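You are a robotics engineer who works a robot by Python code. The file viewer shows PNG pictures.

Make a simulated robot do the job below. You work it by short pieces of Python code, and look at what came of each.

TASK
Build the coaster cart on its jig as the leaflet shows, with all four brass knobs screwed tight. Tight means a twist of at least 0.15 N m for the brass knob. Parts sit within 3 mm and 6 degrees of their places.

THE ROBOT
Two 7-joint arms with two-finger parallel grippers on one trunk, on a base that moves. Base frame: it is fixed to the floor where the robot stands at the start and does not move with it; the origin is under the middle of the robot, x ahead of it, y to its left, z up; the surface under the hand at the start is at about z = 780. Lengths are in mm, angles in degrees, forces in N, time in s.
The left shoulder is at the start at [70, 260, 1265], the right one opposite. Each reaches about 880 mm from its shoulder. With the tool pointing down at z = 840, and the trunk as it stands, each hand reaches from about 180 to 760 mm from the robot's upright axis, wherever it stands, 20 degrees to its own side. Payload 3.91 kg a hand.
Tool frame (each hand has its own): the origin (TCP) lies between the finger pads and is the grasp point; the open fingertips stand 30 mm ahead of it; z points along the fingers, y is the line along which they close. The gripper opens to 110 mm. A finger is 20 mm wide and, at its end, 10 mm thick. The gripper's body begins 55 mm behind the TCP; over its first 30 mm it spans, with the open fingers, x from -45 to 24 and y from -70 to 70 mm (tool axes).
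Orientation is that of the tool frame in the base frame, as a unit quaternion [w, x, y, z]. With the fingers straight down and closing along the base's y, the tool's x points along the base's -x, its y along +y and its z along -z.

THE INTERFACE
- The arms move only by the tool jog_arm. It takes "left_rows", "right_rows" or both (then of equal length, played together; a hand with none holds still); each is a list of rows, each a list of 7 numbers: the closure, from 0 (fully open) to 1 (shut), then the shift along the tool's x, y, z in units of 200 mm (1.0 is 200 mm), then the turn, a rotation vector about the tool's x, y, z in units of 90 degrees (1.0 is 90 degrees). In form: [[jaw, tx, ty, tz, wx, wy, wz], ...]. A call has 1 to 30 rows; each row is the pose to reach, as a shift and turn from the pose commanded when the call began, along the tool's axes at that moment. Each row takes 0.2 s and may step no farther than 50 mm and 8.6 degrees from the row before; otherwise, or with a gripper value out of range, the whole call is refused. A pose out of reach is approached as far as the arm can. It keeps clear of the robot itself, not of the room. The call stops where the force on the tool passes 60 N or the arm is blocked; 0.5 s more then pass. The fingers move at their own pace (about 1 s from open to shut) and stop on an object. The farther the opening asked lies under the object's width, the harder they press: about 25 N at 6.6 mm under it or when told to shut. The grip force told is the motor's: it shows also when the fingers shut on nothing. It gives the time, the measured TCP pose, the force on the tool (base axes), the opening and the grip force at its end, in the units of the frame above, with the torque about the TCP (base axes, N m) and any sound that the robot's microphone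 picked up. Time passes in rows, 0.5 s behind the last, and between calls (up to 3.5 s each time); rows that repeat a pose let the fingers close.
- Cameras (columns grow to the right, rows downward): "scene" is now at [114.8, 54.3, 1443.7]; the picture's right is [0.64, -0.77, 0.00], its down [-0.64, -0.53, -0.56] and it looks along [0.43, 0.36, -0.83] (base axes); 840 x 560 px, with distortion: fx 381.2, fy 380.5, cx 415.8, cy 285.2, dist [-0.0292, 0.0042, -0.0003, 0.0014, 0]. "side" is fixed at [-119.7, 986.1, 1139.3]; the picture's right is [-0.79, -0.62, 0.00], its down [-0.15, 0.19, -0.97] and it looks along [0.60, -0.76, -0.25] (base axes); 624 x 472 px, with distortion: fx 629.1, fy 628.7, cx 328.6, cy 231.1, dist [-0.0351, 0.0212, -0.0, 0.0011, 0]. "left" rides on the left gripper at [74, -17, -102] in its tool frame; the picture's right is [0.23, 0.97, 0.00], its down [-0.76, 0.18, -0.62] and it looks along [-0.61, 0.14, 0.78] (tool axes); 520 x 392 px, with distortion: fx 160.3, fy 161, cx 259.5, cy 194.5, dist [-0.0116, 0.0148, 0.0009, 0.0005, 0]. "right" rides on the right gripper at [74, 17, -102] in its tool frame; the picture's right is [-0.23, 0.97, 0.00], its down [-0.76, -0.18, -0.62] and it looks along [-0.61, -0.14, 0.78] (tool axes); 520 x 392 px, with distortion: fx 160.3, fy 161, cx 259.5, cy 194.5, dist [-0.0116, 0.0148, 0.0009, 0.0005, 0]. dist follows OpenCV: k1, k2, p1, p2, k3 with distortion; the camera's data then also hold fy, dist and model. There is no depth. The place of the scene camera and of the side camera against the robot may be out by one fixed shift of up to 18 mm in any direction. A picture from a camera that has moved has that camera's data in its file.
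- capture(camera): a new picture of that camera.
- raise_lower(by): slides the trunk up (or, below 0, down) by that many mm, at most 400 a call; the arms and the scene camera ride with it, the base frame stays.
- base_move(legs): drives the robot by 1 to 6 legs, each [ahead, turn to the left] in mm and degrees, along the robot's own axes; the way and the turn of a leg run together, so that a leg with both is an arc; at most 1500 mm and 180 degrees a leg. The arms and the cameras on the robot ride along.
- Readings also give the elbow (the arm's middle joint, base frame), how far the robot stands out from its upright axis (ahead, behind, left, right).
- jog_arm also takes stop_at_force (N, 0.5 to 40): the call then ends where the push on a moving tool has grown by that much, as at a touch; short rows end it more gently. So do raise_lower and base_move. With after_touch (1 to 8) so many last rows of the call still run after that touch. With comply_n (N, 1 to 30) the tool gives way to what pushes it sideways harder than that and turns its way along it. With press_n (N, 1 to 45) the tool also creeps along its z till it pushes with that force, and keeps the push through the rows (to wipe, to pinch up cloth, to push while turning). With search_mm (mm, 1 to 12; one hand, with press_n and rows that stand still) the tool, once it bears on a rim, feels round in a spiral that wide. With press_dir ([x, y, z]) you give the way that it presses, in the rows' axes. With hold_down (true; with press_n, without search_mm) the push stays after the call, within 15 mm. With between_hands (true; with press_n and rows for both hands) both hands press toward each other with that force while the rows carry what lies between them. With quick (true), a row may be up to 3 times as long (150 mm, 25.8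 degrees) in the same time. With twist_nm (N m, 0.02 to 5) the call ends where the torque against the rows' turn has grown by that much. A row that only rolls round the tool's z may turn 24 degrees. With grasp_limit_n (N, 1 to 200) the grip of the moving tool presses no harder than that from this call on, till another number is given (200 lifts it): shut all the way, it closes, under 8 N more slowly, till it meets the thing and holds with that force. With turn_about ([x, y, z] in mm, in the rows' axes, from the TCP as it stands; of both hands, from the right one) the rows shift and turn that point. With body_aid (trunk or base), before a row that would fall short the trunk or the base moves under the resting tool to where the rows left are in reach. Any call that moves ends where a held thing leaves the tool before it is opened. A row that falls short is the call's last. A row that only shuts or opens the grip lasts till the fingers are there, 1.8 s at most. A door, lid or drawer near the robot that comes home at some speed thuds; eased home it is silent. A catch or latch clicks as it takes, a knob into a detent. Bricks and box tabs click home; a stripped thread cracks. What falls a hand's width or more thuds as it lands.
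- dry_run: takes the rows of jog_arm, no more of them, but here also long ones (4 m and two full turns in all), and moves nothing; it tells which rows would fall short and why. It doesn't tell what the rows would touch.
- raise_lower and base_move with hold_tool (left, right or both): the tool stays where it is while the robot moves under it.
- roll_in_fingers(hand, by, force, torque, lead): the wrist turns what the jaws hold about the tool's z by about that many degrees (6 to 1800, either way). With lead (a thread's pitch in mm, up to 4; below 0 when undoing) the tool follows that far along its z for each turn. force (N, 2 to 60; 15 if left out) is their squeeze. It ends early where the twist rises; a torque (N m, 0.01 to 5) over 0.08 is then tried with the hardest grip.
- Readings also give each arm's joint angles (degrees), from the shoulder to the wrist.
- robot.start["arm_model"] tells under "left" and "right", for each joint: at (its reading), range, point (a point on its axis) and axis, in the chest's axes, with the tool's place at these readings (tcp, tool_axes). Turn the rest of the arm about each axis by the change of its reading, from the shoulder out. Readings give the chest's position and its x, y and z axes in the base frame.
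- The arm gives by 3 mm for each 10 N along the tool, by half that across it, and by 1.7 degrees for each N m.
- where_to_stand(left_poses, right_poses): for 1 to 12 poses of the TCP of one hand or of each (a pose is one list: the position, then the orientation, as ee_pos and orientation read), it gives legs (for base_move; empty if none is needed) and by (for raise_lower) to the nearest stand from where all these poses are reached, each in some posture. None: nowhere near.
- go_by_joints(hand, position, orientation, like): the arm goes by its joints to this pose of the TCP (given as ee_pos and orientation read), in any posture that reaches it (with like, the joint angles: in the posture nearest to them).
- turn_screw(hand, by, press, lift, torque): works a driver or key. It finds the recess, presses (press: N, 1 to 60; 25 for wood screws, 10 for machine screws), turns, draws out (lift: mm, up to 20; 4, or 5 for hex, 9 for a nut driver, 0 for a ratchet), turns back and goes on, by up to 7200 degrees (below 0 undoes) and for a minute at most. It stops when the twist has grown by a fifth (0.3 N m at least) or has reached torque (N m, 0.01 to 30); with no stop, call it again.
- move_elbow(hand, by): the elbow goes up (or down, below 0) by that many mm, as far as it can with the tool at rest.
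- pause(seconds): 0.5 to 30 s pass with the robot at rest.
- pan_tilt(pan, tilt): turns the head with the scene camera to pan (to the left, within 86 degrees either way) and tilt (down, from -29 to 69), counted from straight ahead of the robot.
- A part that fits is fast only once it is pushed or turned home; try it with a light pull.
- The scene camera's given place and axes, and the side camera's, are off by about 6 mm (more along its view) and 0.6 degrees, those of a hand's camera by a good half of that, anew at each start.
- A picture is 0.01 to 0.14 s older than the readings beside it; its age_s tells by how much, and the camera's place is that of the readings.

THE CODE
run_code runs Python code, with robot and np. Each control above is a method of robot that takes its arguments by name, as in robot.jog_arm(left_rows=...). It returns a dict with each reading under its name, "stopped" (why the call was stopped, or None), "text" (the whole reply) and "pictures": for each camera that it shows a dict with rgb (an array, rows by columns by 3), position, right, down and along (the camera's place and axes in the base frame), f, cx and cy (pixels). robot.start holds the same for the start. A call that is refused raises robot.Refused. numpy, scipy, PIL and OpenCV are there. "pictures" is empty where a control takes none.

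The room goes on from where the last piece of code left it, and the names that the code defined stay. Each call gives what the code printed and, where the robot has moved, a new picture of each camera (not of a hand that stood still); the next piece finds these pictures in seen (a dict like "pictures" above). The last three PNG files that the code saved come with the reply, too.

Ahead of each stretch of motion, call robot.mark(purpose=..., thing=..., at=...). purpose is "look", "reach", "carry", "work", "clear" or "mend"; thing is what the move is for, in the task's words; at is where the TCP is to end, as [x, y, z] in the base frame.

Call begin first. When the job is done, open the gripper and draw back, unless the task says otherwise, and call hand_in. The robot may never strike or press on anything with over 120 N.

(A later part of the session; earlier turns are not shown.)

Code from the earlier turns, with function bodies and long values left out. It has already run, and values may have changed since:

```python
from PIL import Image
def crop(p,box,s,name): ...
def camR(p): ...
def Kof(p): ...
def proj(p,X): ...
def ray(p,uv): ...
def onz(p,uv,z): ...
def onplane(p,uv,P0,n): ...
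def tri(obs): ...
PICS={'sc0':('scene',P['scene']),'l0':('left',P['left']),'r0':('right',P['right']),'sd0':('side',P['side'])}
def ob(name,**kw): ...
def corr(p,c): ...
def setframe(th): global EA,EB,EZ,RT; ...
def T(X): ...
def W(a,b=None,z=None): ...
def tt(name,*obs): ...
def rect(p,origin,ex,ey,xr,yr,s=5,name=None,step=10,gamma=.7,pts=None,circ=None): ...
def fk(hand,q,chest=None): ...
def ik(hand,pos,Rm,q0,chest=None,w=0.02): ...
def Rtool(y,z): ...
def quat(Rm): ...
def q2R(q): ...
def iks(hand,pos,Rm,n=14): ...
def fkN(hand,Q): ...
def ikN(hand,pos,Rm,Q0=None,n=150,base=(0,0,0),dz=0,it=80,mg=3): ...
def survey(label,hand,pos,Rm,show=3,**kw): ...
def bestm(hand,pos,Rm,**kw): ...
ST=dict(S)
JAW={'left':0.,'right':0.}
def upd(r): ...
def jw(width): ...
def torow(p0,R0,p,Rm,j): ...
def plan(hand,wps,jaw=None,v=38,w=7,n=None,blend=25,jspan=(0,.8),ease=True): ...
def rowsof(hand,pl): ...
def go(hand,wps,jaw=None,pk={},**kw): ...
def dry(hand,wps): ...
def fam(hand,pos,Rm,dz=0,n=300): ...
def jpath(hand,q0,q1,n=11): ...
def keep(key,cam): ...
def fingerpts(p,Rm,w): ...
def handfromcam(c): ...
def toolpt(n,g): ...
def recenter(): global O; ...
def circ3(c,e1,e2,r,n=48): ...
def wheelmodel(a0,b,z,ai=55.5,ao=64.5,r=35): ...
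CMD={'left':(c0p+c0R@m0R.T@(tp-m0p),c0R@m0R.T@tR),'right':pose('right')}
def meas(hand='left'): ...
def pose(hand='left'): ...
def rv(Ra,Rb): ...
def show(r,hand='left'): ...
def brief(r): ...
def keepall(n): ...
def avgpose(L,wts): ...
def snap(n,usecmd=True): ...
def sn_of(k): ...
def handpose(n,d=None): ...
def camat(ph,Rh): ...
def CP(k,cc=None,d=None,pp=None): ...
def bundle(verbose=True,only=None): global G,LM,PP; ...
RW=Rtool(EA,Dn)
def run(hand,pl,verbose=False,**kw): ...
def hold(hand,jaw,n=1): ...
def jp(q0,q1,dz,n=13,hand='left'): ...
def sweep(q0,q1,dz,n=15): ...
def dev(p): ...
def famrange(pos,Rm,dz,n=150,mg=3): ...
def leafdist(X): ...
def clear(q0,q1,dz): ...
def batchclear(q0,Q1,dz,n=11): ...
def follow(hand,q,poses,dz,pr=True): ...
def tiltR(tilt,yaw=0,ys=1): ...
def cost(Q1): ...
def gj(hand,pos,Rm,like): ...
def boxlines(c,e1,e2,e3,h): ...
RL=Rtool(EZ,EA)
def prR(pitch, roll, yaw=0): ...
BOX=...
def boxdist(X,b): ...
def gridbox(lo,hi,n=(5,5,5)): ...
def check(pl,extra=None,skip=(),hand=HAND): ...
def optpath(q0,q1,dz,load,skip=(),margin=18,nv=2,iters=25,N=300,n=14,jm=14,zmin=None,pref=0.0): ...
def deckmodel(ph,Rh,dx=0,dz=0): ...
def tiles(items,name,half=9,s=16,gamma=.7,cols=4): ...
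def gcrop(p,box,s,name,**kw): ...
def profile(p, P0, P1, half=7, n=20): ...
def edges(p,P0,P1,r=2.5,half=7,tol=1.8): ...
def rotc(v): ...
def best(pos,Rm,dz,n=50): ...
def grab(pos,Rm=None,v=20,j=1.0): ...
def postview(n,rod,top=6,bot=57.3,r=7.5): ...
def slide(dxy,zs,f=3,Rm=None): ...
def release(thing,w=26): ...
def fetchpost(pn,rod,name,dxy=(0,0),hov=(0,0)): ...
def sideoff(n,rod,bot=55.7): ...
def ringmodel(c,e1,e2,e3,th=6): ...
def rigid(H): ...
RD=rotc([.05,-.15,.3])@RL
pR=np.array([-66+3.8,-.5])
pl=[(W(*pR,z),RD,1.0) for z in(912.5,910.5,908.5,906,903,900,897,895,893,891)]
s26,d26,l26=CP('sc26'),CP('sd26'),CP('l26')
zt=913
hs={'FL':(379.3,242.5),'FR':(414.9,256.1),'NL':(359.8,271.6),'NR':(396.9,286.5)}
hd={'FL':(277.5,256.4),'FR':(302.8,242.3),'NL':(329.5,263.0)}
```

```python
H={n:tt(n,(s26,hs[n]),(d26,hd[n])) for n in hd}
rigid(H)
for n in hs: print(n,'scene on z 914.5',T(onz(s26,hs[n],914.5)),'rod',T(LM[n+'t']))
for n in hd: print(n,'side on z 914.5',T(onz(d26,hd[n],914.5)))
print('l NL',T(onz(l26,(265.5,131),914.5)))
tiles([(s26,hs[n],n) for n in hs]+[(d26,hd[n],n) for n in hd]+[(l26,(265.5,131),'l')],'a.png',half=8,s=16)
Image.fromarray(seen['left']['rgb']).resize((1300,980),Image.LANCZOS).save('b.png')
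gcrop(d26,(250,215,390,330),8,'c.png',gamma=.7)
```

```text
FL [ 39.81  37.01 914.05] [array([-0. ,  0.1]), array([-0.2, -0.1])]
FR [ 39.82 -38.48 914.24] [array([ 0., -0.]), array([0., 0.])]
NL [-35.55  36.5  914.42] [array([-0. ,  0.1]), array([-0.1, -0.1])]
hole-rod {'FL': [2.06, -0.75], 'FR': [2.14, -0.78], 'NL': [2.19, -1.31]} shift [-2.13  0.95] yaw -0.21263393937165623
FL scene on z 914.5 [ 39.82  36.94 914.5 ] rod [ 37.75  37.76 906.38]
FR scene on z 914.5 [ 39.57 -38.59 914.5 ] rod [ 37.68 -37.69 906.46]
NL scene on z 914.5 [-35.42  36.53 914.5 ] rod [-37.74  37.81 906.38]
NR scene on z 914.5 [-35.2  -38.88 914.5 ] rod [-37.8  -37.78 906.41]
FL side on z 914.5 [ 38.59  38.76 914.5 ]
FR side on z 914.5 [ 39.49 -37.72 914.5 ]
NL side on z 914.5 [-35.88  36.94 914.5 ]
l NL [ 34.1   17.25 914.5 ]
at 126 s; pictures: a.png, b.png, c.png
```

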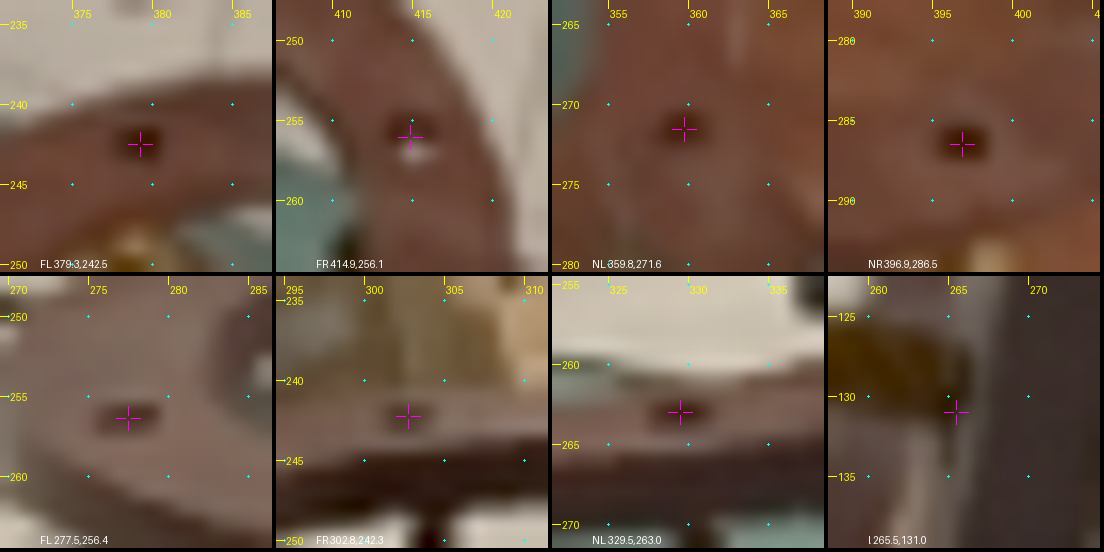

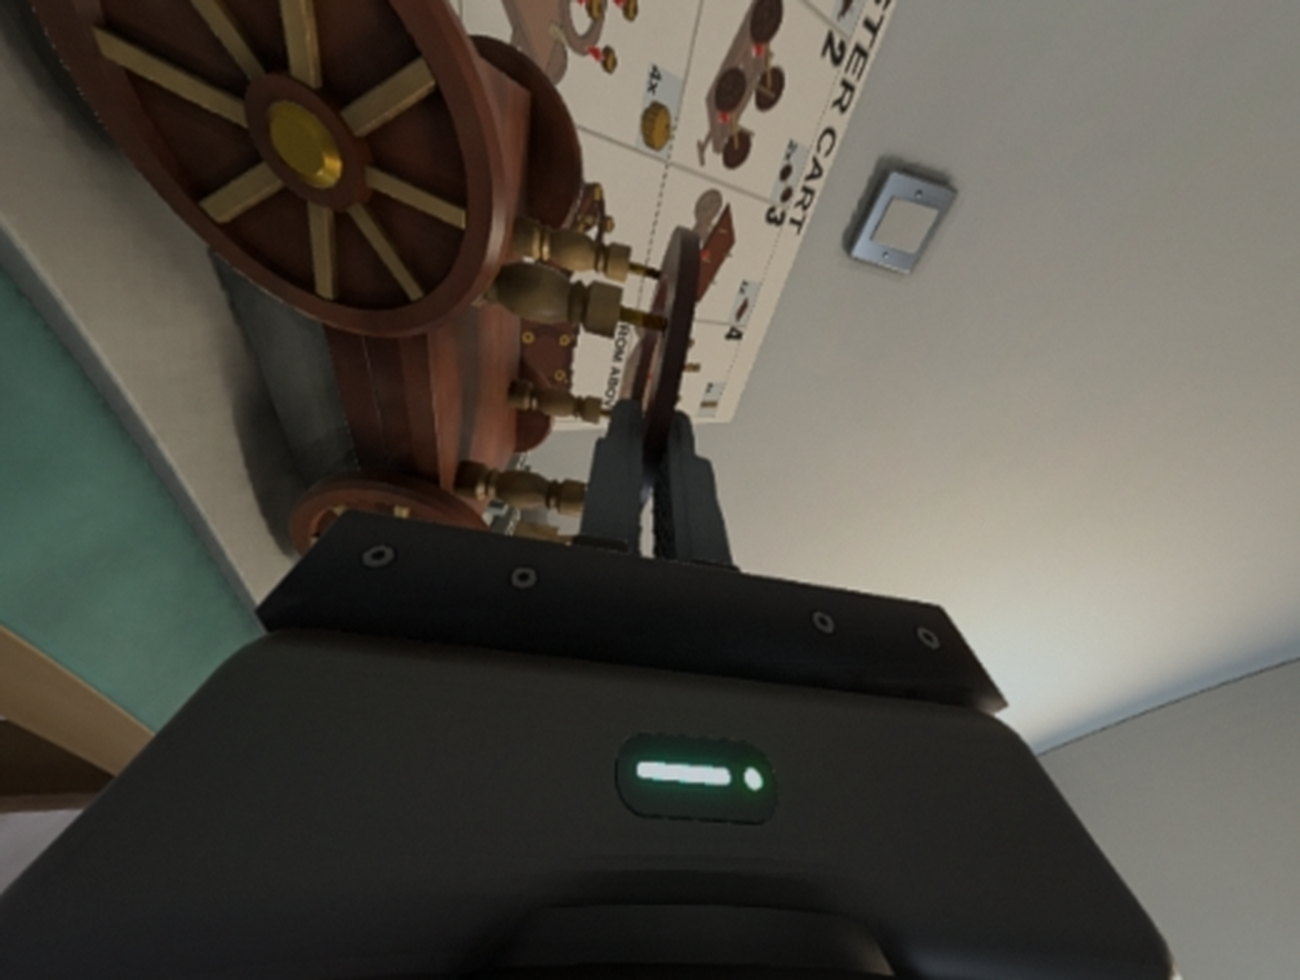

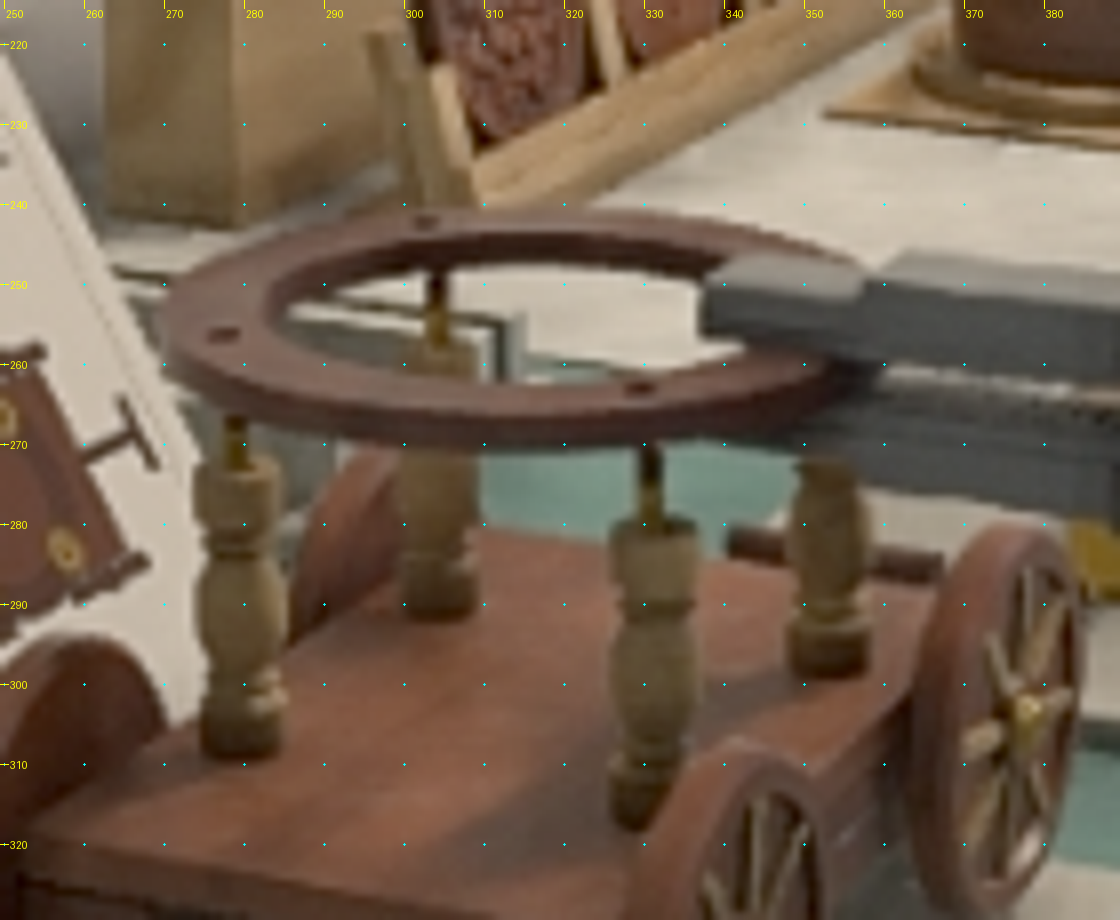

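```python
a,b=-62.2-1.9,-0.5+1.0
robot.mark(purpose='carry',thing='ring',at=list(W(a,b,894)))
pl=[(W(a+.6,b-.3,911.2),RD,1.0),(W(a,b,911.2),RD,1.0)]+[(W(a,b,z),RD,1.0) for z in (910,908,906,903,900,897,895,893.5,892.5)]
r=run('left',pl,stop_at_force=4.5)
```

```text
(cmd put on the line)
stop stopped in row 11 (left hand): the force on the tool changed by as much as was asked; the commanded pose now lies on the row's line, as far along as the tool got | T [-64.76  -0.02 895.5 ] w 6.7 gf 25.3 F [-0.68  0.17  0.4 ] M [-0.01  0.    0.  ] q [-26.6, 33.7, -44.0, 115.4, 67.4, 4.2, -73.8] chest z 1296.9 t 128.9
   cmd [-64.1    0.5  895.28] meas-cmd [-0.66 -0.52  0.22] [ 0.1  -0.04  0.02]
left joints allow a turn about the tool's z of: [100.0, -250.0]
stopped in row 11 (left hand): the force on the tool changed by as much as was asked; the commanded pose now lies on the row's line, as far along as the tool got
at 129 s; pictures: scene, left, side
```

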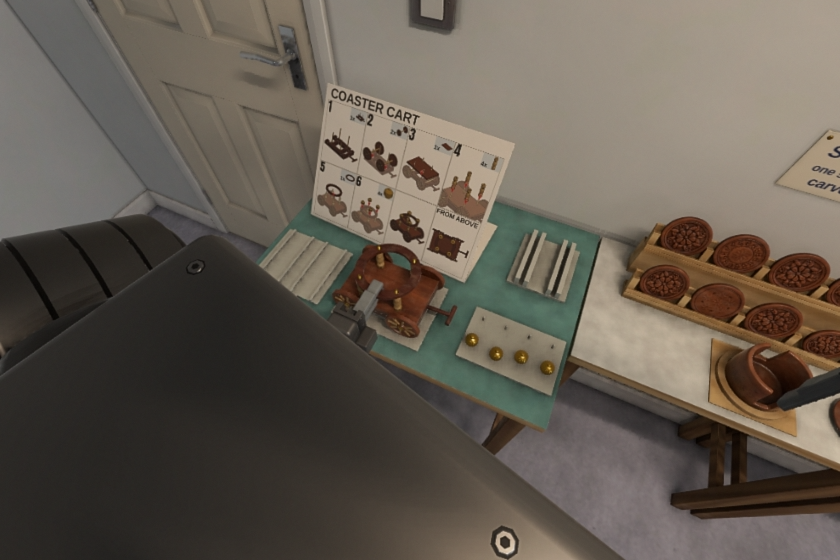

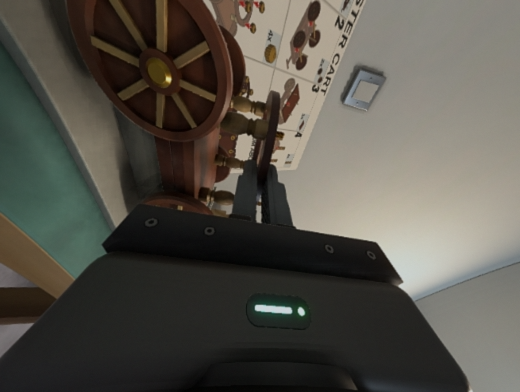

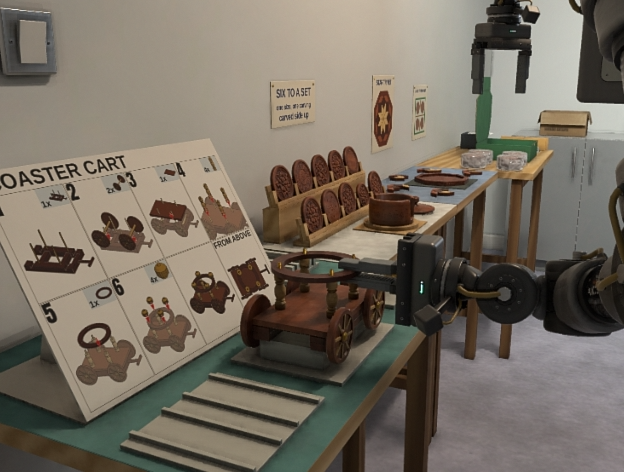

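```python
snap(27);l27,d27,s27=CP('l27'),CP('sd27'),CP('sc27')
gcrop(d27,(255,235,385,325),9,'a.png',gamma=.7)
gcrop(l27,(215,80,305,215),8,'b.png',gamma=.6)
gcrop(s27,(340,230,440,330),10,'c.png',gamma=.7)
```

```text
ee,cam,fk - cmd: [[-0.7, -0.5, 0.2], [-0.2, 0.3, 0.5], [-1.2, -0.6, -0.2]] [[0.1, -0.04, 0.02], [-0.3, -0.12, -0.07], [-0.03, -0.08, -0.1]]
at 129 s; pictures: a.png, b.png, c.png
```

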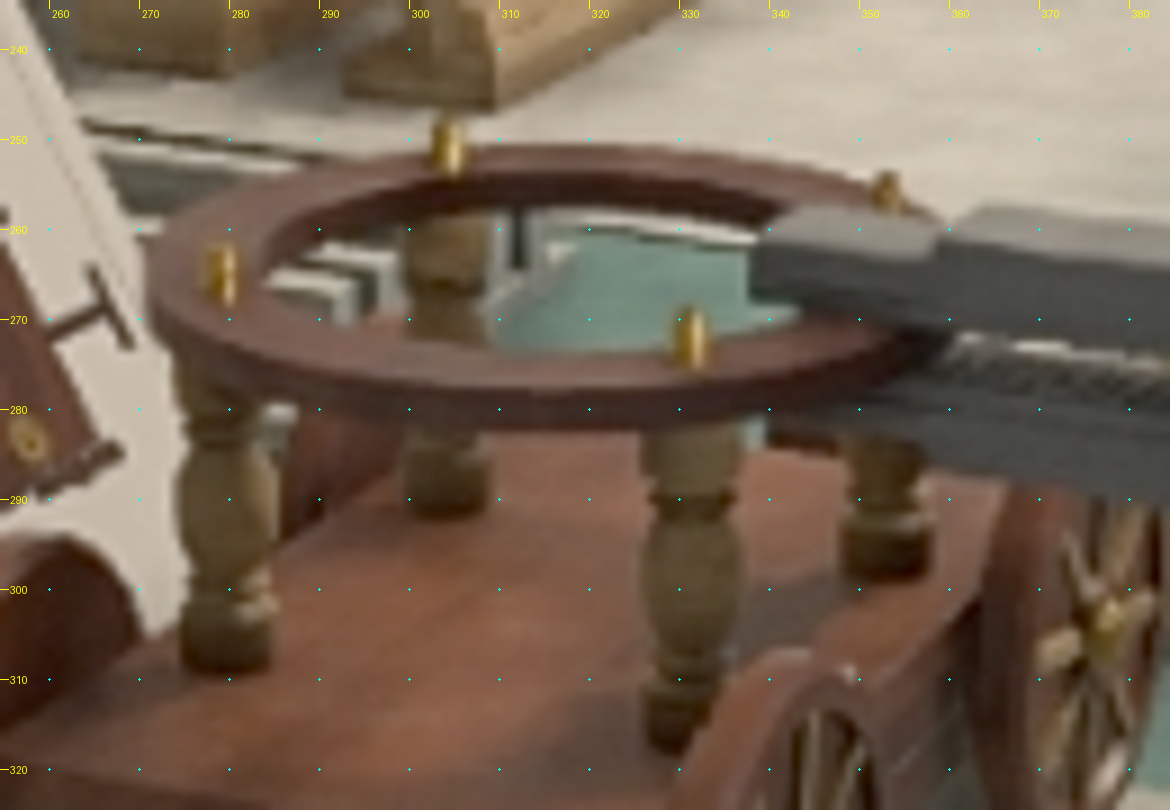

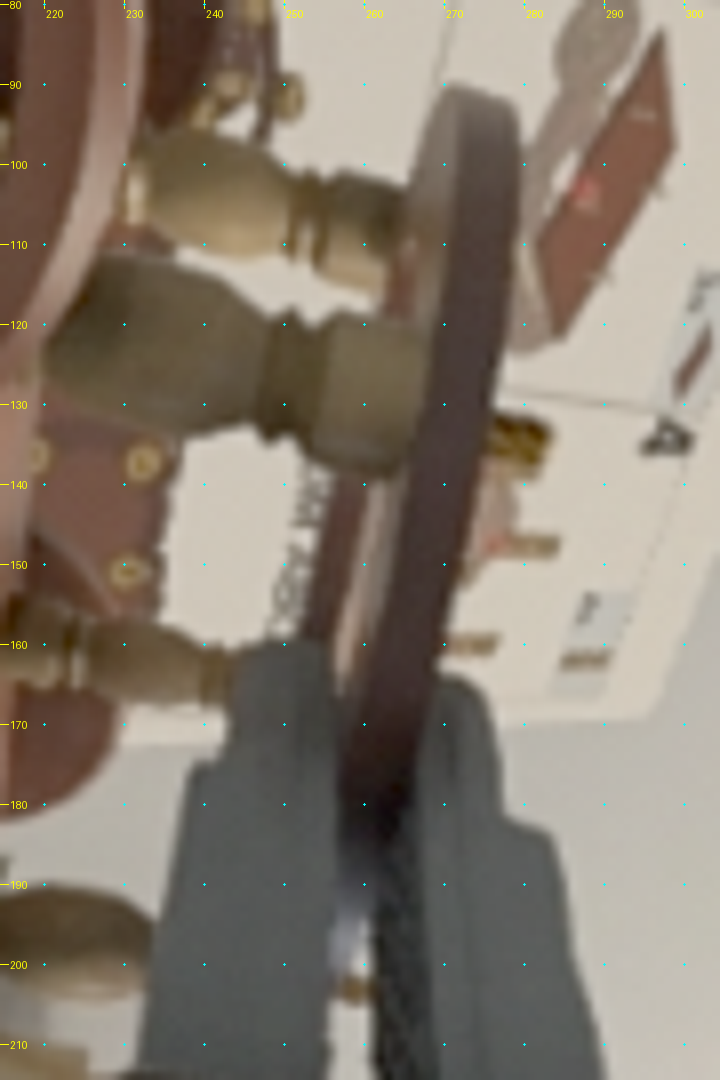

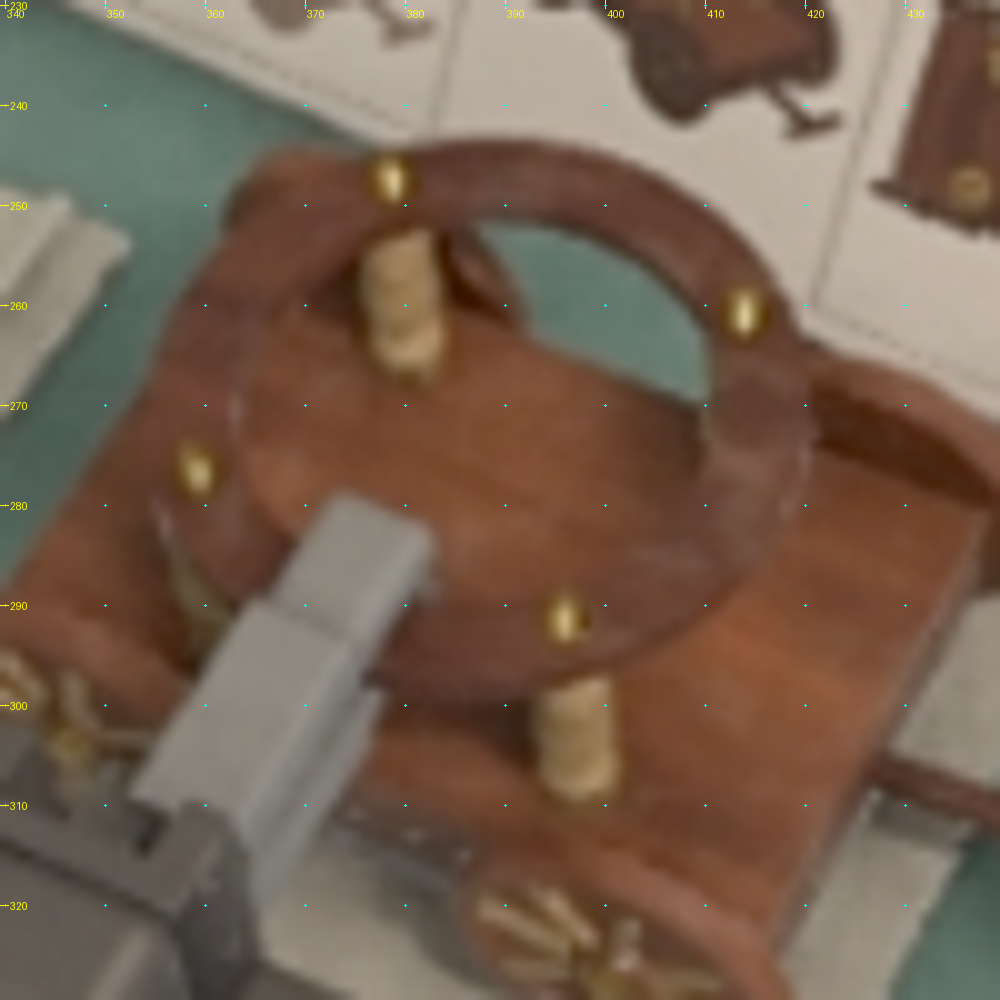

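```python
print(BOX); print(RW, RL)
print({k:T(v).round(1).tolist() for k,v in LM.items()})
```

```text
{'cart': ([-70, -150, 780], [70, 98, 866]), 'rods': ([-41, -41, 780], [41, 41, 907]), 'knobs': ([-40, -352, 780], [3, -174, 814]), 'rack': ([153, -337, 780], [308, -204, 810]), 'table': ([-120, -1500, 700], [385, 330, 786]), 'wall': ([383, -2000, 0], [500, 2000, 3000]), 'coasters': ([200, -900, 780], [385, -390, 960])}
[[-0.24  0.97 -0.  ]
 [ 0.97  0.24 -0.  ]
 [ 0.    0.   -1.  ]] [[-0.24  0.    0.97]
 [ 0.97  0.    0.24]
 [ 0.    1.    0.  ]]
{'JNL': [-79.9, 99.8, 786.1], 'JNR': [-79.7, -99.9, 786.0], 'JFR': [79.3, -100.4, 786.0], 'JFL': [79.3, 99.6, 786.0], 'NLb': [-37.6, 37.7, 834.8], 'NRb': [-37.8, -37.8, 834.7], 'FLb': [37.8, 37.6, 834.7], 'FRb': [37.7, -37.7, 834.8], 'NLt': [-37.7, 37.8, 906.4], 'NRt': [-37.8, -37.8, 906.4], 'FLt': [37.7, 37.8, 906.4], 'FRt': [37.7, -37.7, 906.5], 'p1': [40.0, -193.2, 837.6], 'p2': [39.9, -241.0, 837.6], 'p3': [39.9, -289.1, 837.5], 'p4': [39.7, -337.0, 837.5], 'k1': [-17.9, -188.2, 799.2], 'k2': [-25.3, -240.9, 799.1], 'k3': [-11.1, -286.5, 799.1], 'k4': [-11.0, -337.6, 799.2], 'MNL': [-55.3, -169.9, 786.6], 'MNR': [-54.8, -360.7, 786.6], 'MFL': [63.3, -169.5, 786.6], 'MFR': [64.4, -359.6, 786.6], 'ANR': [-74.5, 136.7, 784.4], 'a1F': [55.5, 179.4, 821.6], 'a2F': [56.1, 269.2, 821.6], 'a1N': [-67.2, 179.9, 821.5], 'a2N': [-67.4, 269.2, 821.6]}
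at 129 s; pictures: none, as the robot has not moved
```

```python
res=[]
for k,(cam,p) in PICS.items():
    if cam!='left': continue
    try: c=CP(k)
    except Exception as e: continue
    for kn in('k1','k2','k3','k4'):
        X=LM[kn];dv=X-np.array(c['position']);d=np.linalg.norm(dv)
        if (camR(c)@dv)[2]<20: continue
        uv=proj(c,X)[0]
        if 10<uv[0]<510 and 10<uv[1]<235: res.append((round(d),k,kn,uv.round(0).tolist(),round(np.degrees(np.arcsin(-dv[2]/d)))))
res.sort();print(*res[:30],sep='\n')
gcrop(s27,(455,320,565,385),10,'a.png',gamma=.7)
```

```text
(208, 'l17', 'k1', [212.0, 131.0], 67)
(233, 'l17', 'k2', [204.0, 168.0], 56)
(258, 'l17', 'k3', [213.0, 196.0], 48)
(275, 'l5', 'k1', [266.0, 228.0], 40)
(294, 'l17', 'k4', [211.0, 218.0], 41)
(304, 'l19', 'k1', [209.0, 217.0], 41)
(318, 'l3', 'k1', [263.0, 201.0], 49)
(319, 'l4', 'k1', [263.0, 201.0], 49)
(346, 'l19', 'k2', [204.0, 234.0], 35)
(352, 'l3', 'k2', [253.0, 218.0], 43)
(353, 'l4', 'k2', [253.0, 218.0], 43)
(357, 'l18', 'k1', [217.0, 192.0], 50)
(357, 'l21', 'k1', [251.0, 199.0], 50)
(388, 'l3', 'k3', [255.0, 232.0], 38)
(389, 'l4', 'k3', [255.0, 232.0], 38)
(392, 'l21', 'k2', [244.0, 214.0], 44)
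(393, 'l18', 'k2', [212.0, 208.0], 44)
(407, 'l22', 'k1', [245.0, 221.0], 42)
(408, 'l20', 'k1', [215.0, 216.0], 42)
(412, 'l24', 'k1', [216.0, 228.0], 38)
(412, 'l24', 'k3', [256.0, 232.0], 38)
(418, 'l24', 'k2', [237.0, 233.0], 38)
(423, 'l24', 'k4', [275.0, 235.0], 37)
(425, 'l18', 'k3', [217.0, 222.0], 40)
(427, 'l21', 'k3', [246.0, 227.0], 40)
(446, 'l22', 'k2', [238.0, 233.0], 37)
(449, 'l20', 'k2', [211.0, 230.0], 37)
(455, 'l9', 'k1', [253.0, 216.0], 44)
(466, 'l18', 'k4', [216.0, 234.0], 36)
(493, 'l9', 'k2', [247.0, 228.0], 40)
at 129 s; pictures: a.png
```

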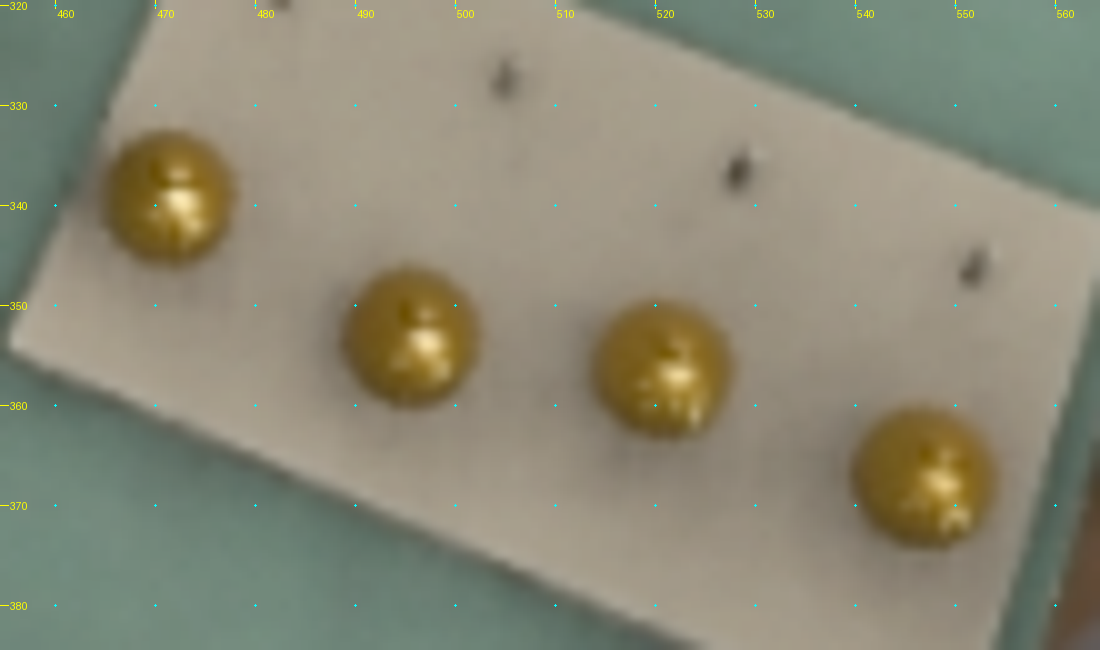

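```python
l17=CP('l17')
gcrop(l17,(190,112,240,232),9,'a.png',gamma=.7)
best=[]
for k,(cam,p) in PICS.items():
    if cam=='side': best.append(k)
print(best)
ims=[]
for k in best:
    c=CP(k);uv=proj(c,[LM[f'k{i}'] for i in (1,2,3,4)]);u,v=uv.mean(0).round().astype(int)
    ims.append(gcrop(c,(u-32,v-22,u+32,v+22),4,'/tmp/t.png',gamma=.7))
w,h=ims[0].size;out=Image.new('RGB',(w*5,h*-(-len(ims)//5)))
for i,im in enumerate(ims): out.paste(im,((i%5)*w,(i//5)*h))
out.save('b.png')
gcrop(d27,(120,250,230,365),9,'c.png',gamma=.8)
```

```text
['sd0', 'sd1', 'sd2', 'sd3', 'sd4', 'sd5', 'sd6', 'sd7', 'sd8', 'sd9', 'sd10', 'sd11', 'sd12', 'sd13', 'sd14', 'sd15', 'sd16', 'sd17', 'sd18', 'sd19', 'sd20', 'sd21', 'sd22', 'sd23', 'sd24', 'sd25', 'sd26', 'sd27']
at 129 s; pictures: a.png, b.png, c.png
```

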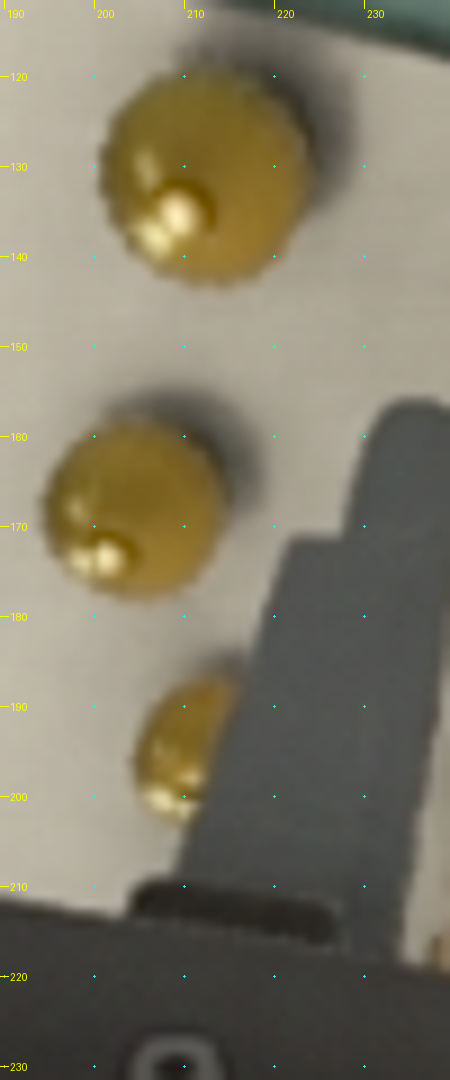

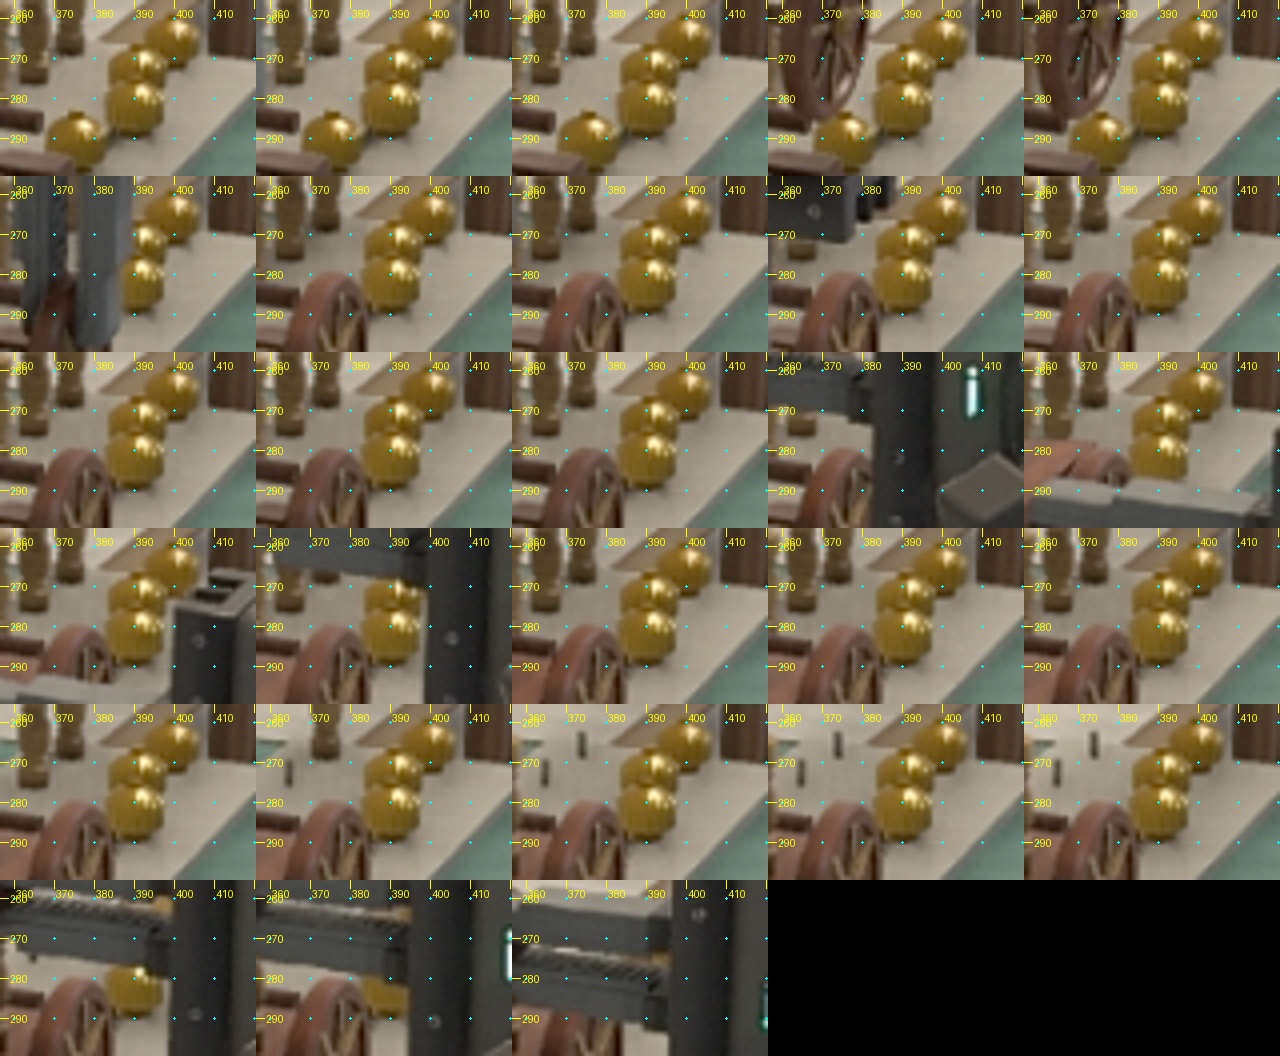

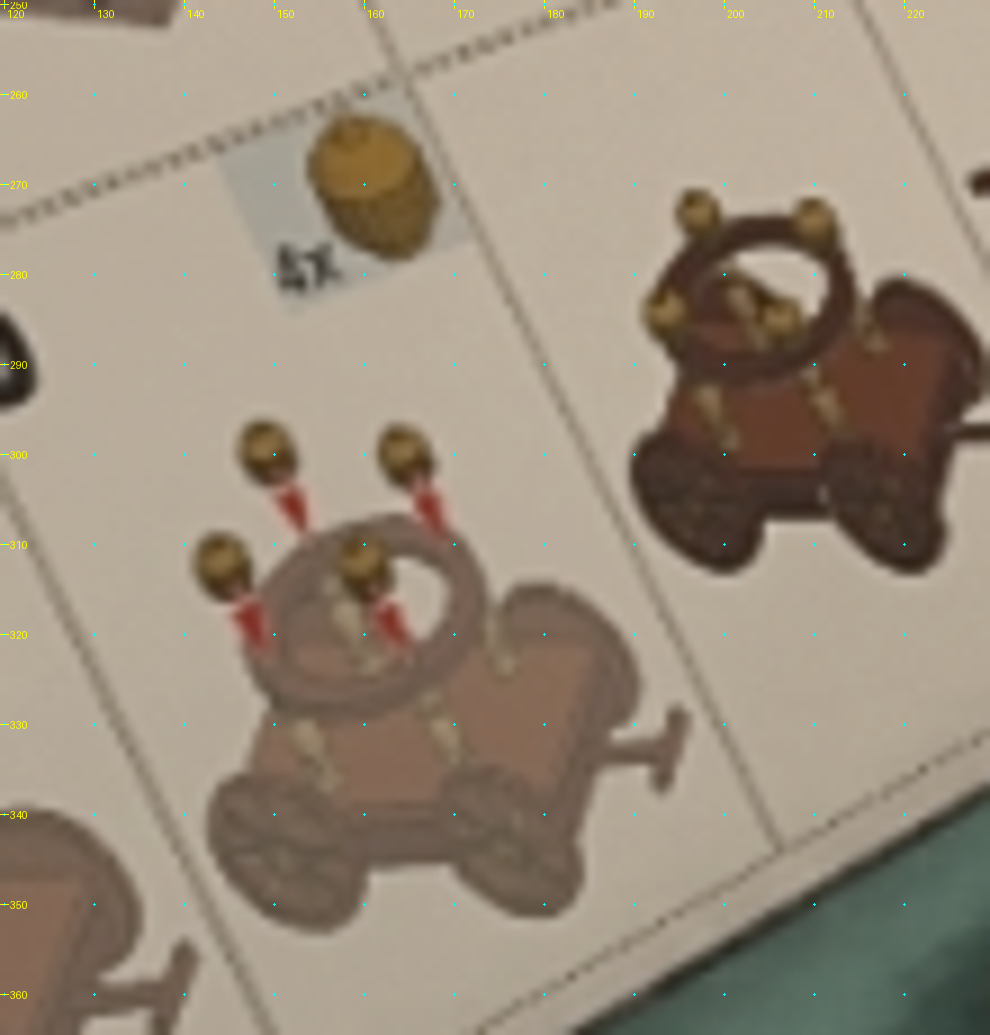

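```python
def stack(ks):
    c=dict(CP(ks[0]));c['rgb']=np.mean([PICS[k][1]['rgb'].astype(float) for k in ks],0).astype(np.uint8);return c
c=stack(['sd0','sd1','sd2'])
def kmodel(P,zb,prof=((0,8),(5,13),(17,13),(26,3))):
    return [circ3(np.r_[P[:2],zb+h],EA,EB,r) for h,r in prof]
gcrop(c,(362,252,412,302),20,'a.png',gamma=.8)
gcrop(c,(362,252,412,302),20,'b.png',gamma=.8,lines=kmodel(LM['k2'],786.6)+kmodel(LM['k1'],786.6))
for k in ('l27','l26','l25'):
    pass
gcrop(CP('l26'),(245,25,280,70),20,'c.png',gamma=.8)
```

```text
at 129 s; pictures: a.png, b.png, c.png
```

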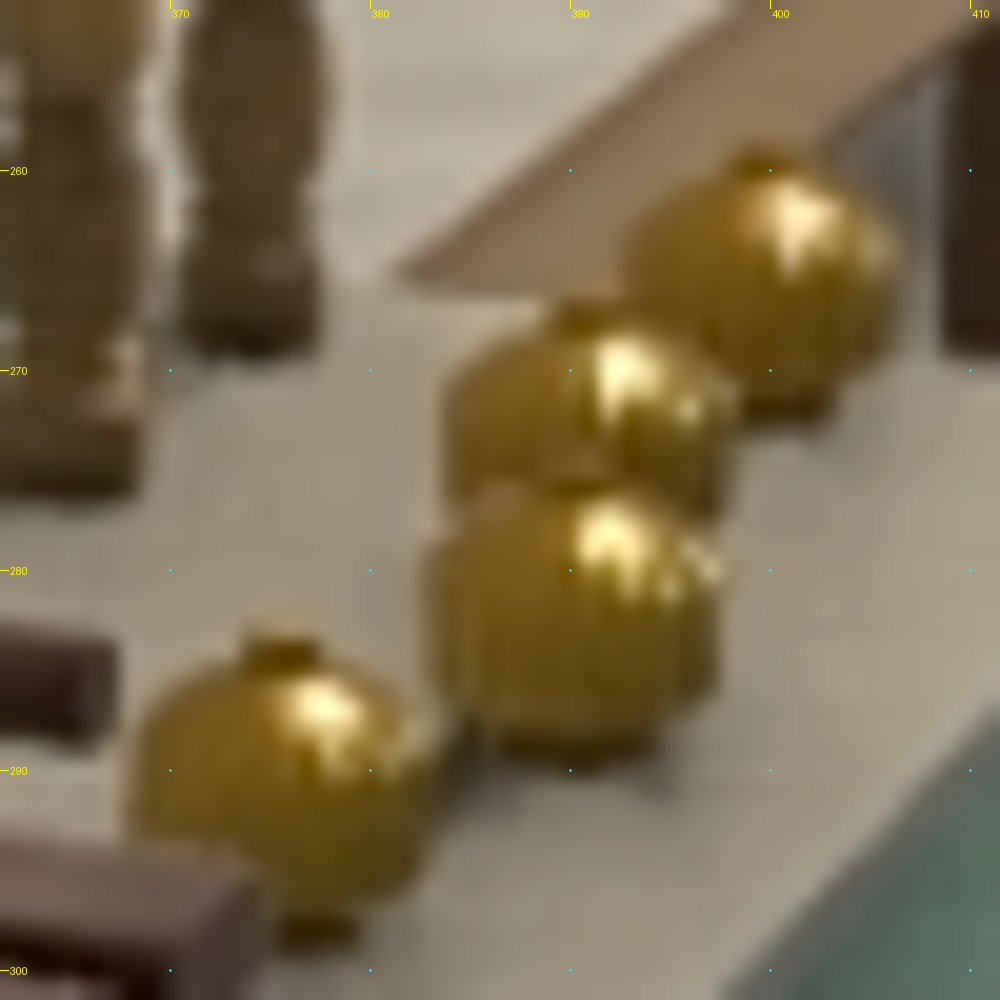

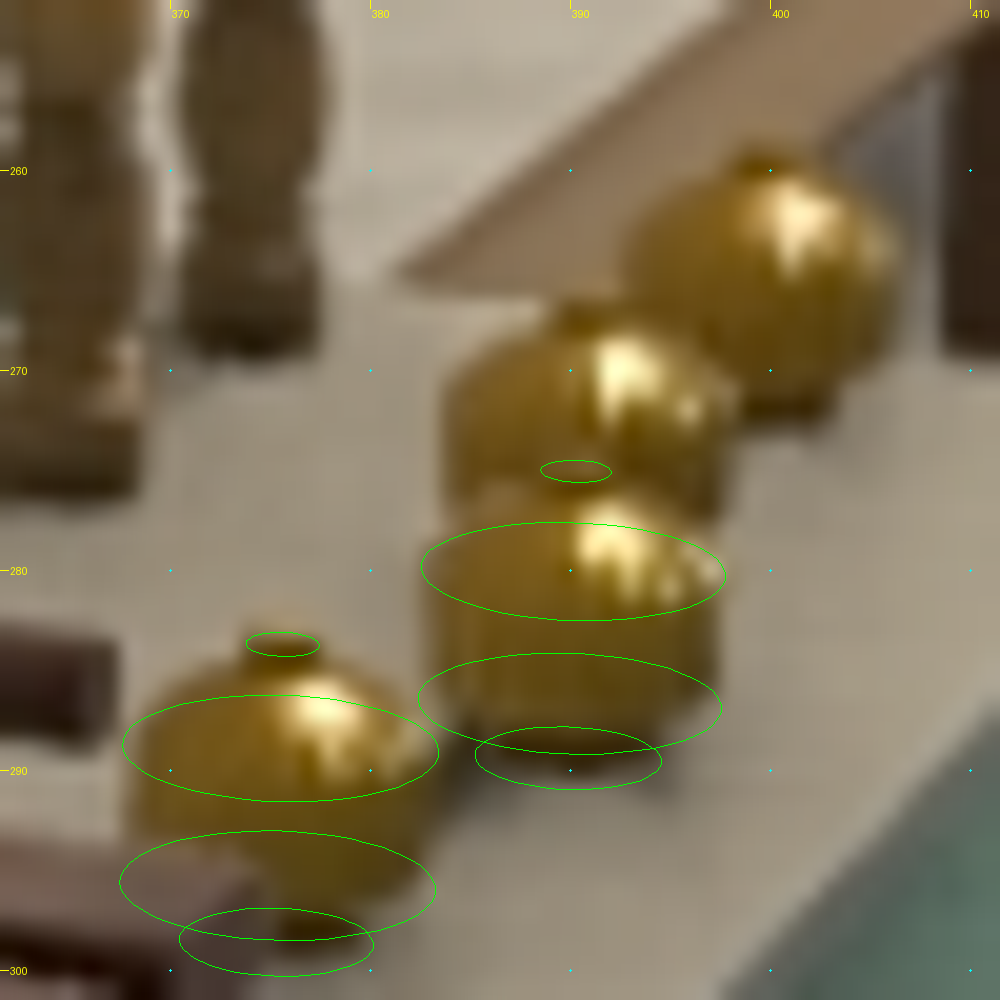

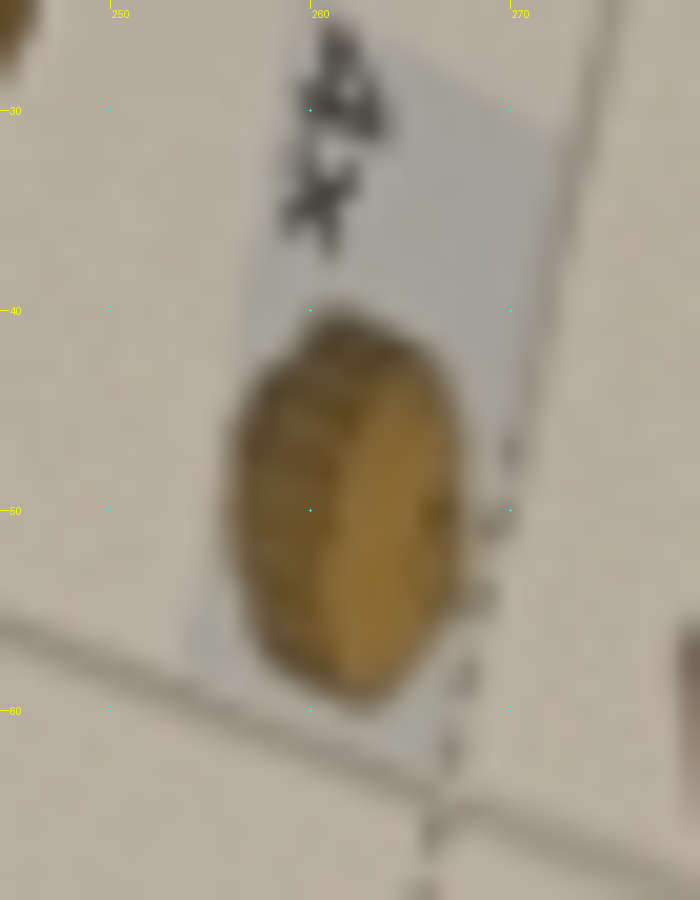

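```python
BOX['ring']=([-62,-62,780],[62,62,907])
pc=T(CMD['left'][0]);dz0=ST['chest position'][2]-1265.2
qs=follow('left',ST['left_joint angles'],[(W(pc[0]-d,pc[1],pc[2]),RD) for d in (0,15,30,44)],dz0)
k1=T(LM['k1'])
def Rzy(z,y):
    z=np.array(z,float)@RT;y=np.array(y,float)@RT;z/=np.linalg.norm(z);y-=z*(y@z);y/=np.linalg.norm(y);return np.stack([np.cross(y,z),y,z],1)
old=CMD['left'];oj=JAW['left']
CMD['left']=(W(pc[0]-44,pc[1],pc[2]+78),RD)
wps=[(W(-55,-110,972),Rzy((.84,-.44,-.32),(.46,.28,.84))),(W(-30,-170,958),Rzy((.51,-.57,-.64),(.82,.09,.57))),(W(-18,-188,925),Rzy((.21,-.5,-.84),(.96,-.03,.26))),(W(k1[0],k1[1],870),RW),(W(k1[0],k1[1],820.5),RW)]
pl=plan('left',wps,jaw=jw(38),blend=16,v=36,w=7)
CMD['left']=old
print(len(pl));check(pl)
qq=follow('left',qs[-1],[(p,R_) for p,R_,_ in pl],dz0+78)
```

```text
[-64.   1. 895.] [-27.  33. -43. 116.  66.   4. -74.] err 0.0 elbow [-423.  191.  995.] wrist [-254.   -1.  895.]
[-79.   1. 895.] [-30.  33. -42. 116.  66.   6. -74.] err 0.0 elbow [-437.  190.  999.] wrist [-269.   -1.  895.]
[-94.   1. 895.] [-32.  32. -42. 117.  66.   8. -75.] err 0.0 elbow [-451.  189. 1003.] wrist [-284.   -1.  895.]
[-108.    1.  895.] [-34.  31. -42. 117.  66.  10. -75.] err 0.0 elbow [-463.  188. 1007.] wrist [-298.   -1.  895.]
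21
[-104.   -8.  973.] ['hand ring 42']
[-96. -24. 973.] ['hand ring 38']
[-87. -43. 973.] ['hand ring 35']
[-78. -62. 973.] ['hand ring 33']
[-69. -81. 972.] ['hand ring 40']
[ -60. -100.  972.] ['hand ring 54']
[ -52. -117.  970.] ['hand ring 54']
[ -46. -132.  967.] ['hand ring 48']
[ -40. -147.  963.] ['hand ring 42']
[ -34. -161.  960.] ['hand ring 38']
[ -28. -172.  954.] ['hand ring 35']
[ -25. -178.  943.] ['hand ring 33']
[ -21. -184.  933.] ['hand ring 32']
[ -18. -188.  922.] ['hand ring 33']
[ -18. -188.  910.] ['hand ring 37']
[ -18. -188.  899.] ['hand cart 34']
[ -18. -188.  888.] ['hand cart 30']
[ -18. -188.  876.] ['hand cart 29']
[ -18. -188.  854.] ['hand knobs 11']
[ -18. -188.  831.] ['hand knobs 3']
[ -18. -188.  820.] ['hand knobs 3']
[-104.   -8.  973.] [-34.  32. -41. 119.  64.   8. -75.] err 0.0 elbow [-461.  191. 1086.] wrist [-294.   -3.  979.]
[-96. -24. 973.] [-33.  33. -42. 121.  60.   3. -73.] err 0.0 elbow [-452.  196. 1087.] wrist [-285.   -8.  990.]
[-87. -43. 973.] [-31.  35. -42. 124.  56.  -3. -70.] err 0.0 elbow [-437.  203. 1087.] wrist [-272.  -12. 1002.]
[-78. -62. 973.] [-29.  37. -43. 125.  52.  -9. -66.] err 0.0 elbow [-420.  210. 1087.] wrist [-258.  -17. 1013.]
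[-69. -81. 972.] [-26.  39. -44. 127.  47. -14. -60.] err 0.0 elbow [-399.  217. 1088.] wrist [-242.  -21. 1022.]
[ -60. -100.  972.] [-22.  41. -45. 127.  42. -19. -52.] err 0.0 elbow [-375.  223. 1090.] wrist [-224.  -24. 1029.]
[ -52. -117.  970.] [-17.  44. -46. 128.  36. -25. -45.] err 0.0 elbow [-349.  229. 1093.] wrist [-206.  -30. 1040.]
[ -46. -132.  967.] [-12.  46. -48. 129.  29. -33. -37.] err 0.0 elbow [-319.  233. 1097.] wrist [-186.  -37. 1053.]
[ -40. -147.  963.] [ -5.  48. -50. 129.  18. -40. -26.] err 0.0 elbow [-283.  236. 1106.] wrist [-165.  -46. 1065.]
[ -34. -161.  960.] [  4.  51. -52. 128.   4. -43. -10.] err 0.0 elbow [-242.  236. 1118.] wrist [-141.  -55. 1075.]
[ -28. -172.  954.] [ 13.  51. -55. 126. -13. -45.   7.] err 0.0 elbow [-204.  229. 1129.] wrist [-119.  -65. 1082.]
[ -25. -178.  943.] [ 21.  50. -58. 124. -28. -44.  23.] err 0.0 elbow [-171.  216. 1137.] wrist [ -97.  -75. 1085.]
[ -21. -184.  933.] [ 28.  48. -59. 120. -42. -40.  35.] err 0.0 elbow [-142.  198. 1142.] wrist [ -75.  -85. 1086.]
[ -18. -188.  922.] [ 33.  45. -61. 116. -52. -38.  44.] err 0.0 elbow [-119.  177. 1144.] wrist [ -57.  -98. 1085.]
[ -18. -188.  910.] [ 38.  41. -65. 113. -62. -39.  54.] err 0.0 elbow [ -97.  151. 1145.] wrist [ -49. -117. 1084.]
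[ -18. -188.  899.] [ 42.  37. -68. 109. -70. -40.  62.] err 0.0 elbow [ -77.  123. 1148.] wrist [ -41. -136. 1080.]
[ -18. -188.  888.] [ 47.  33. -73. 105. -77. -38.  70.] err 0.0 elbow [ -58.   93. 1153.] wrist [ -33. -156. 1074.]
[ -18. -188.  876.] [ 51.  29. -79.  99. -81. -36.  76.] err 0.0 elbow [ -41.   62. 1161.] wrist [ -23. -177. 1066.]
[ -18. -188.  854.] [ 52.  26. -83.  93. -80. -34.  75.] err 0.0 elbow [ -37.   43. 1160.] wrist [ -18. -188. 1044.]
[ -18. -188.  831.] [ 51.  26. -86.  89. -74. -34.  71.] err 0.0 elbow [ -41.   40. 1154.] wrist [ -18. -188. 1021.]
[ -18. -188.  820.] [ 51.  25. -87.  87. -72. -34.  69.] err 0.0 elbow [ -42.   38. 1152.] wrist [ -18. -188. 1010.]
at 129 s; pictures: none, as the robot has not moved
```

```python
robot.mark(purpose='clear',thing='ring',at=list(W(pc[0]-44,pc[1],pc[2]+78)))
pl=[(W(*pc),RD,jw(20))]+[(W(pc[0]-d,pc[1],pc[2]),RD,jw(20)) for d in (5,18,34,44)]
r=run('left',pl)
if not r['stopped']:
    cz=ST['chest position'][2]
    r=upd(robot.raise_lower(by=78))
    CMD['left']=(CMD['left'][0]+EZ*(ST['chest position'][2]-cz),RD);show(r)
    pl=plan('left',wps,jaw=jw(38),blend=16,v=36,w=7)
    print(robot.dry_run(left_rows=rowsof('left',pl))['text'])
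```

```text
stop None | T [-109.15    1.58  896.7 ] w 19.6 gf 0.0 F [-1.36 -0.49 -0.3 ] M [-0.01  0.    0.01] q [-32.3, 32.8, -45.5, 117.2, 69.6, 9.7, -74.9] chest z 1296.9 t 130.5
   cmd [-108.1     0.5   895.28] meas-cmd [-1.05  1.08  1.42] [-0.06  0.04 -0.04]
stop None | T [-109.9     1.04  973.2 ] w 19.6 gf 0.0 F [0.65 0.56 0.4 ] M [-0.01  0.01 -0.03] q [-32.1, 33.0, -45.8, 117.1, 70.0, 9.7, -74.8] chest z 1376.7 t 132.1
   cmd [-108.1     0.5   975.08] meas-cmd [-1.8   0.54 -1.88] [-0.06  0.04 -0.04]
every row is in reach
at 132 s; pictures: scene, right, left, side
```

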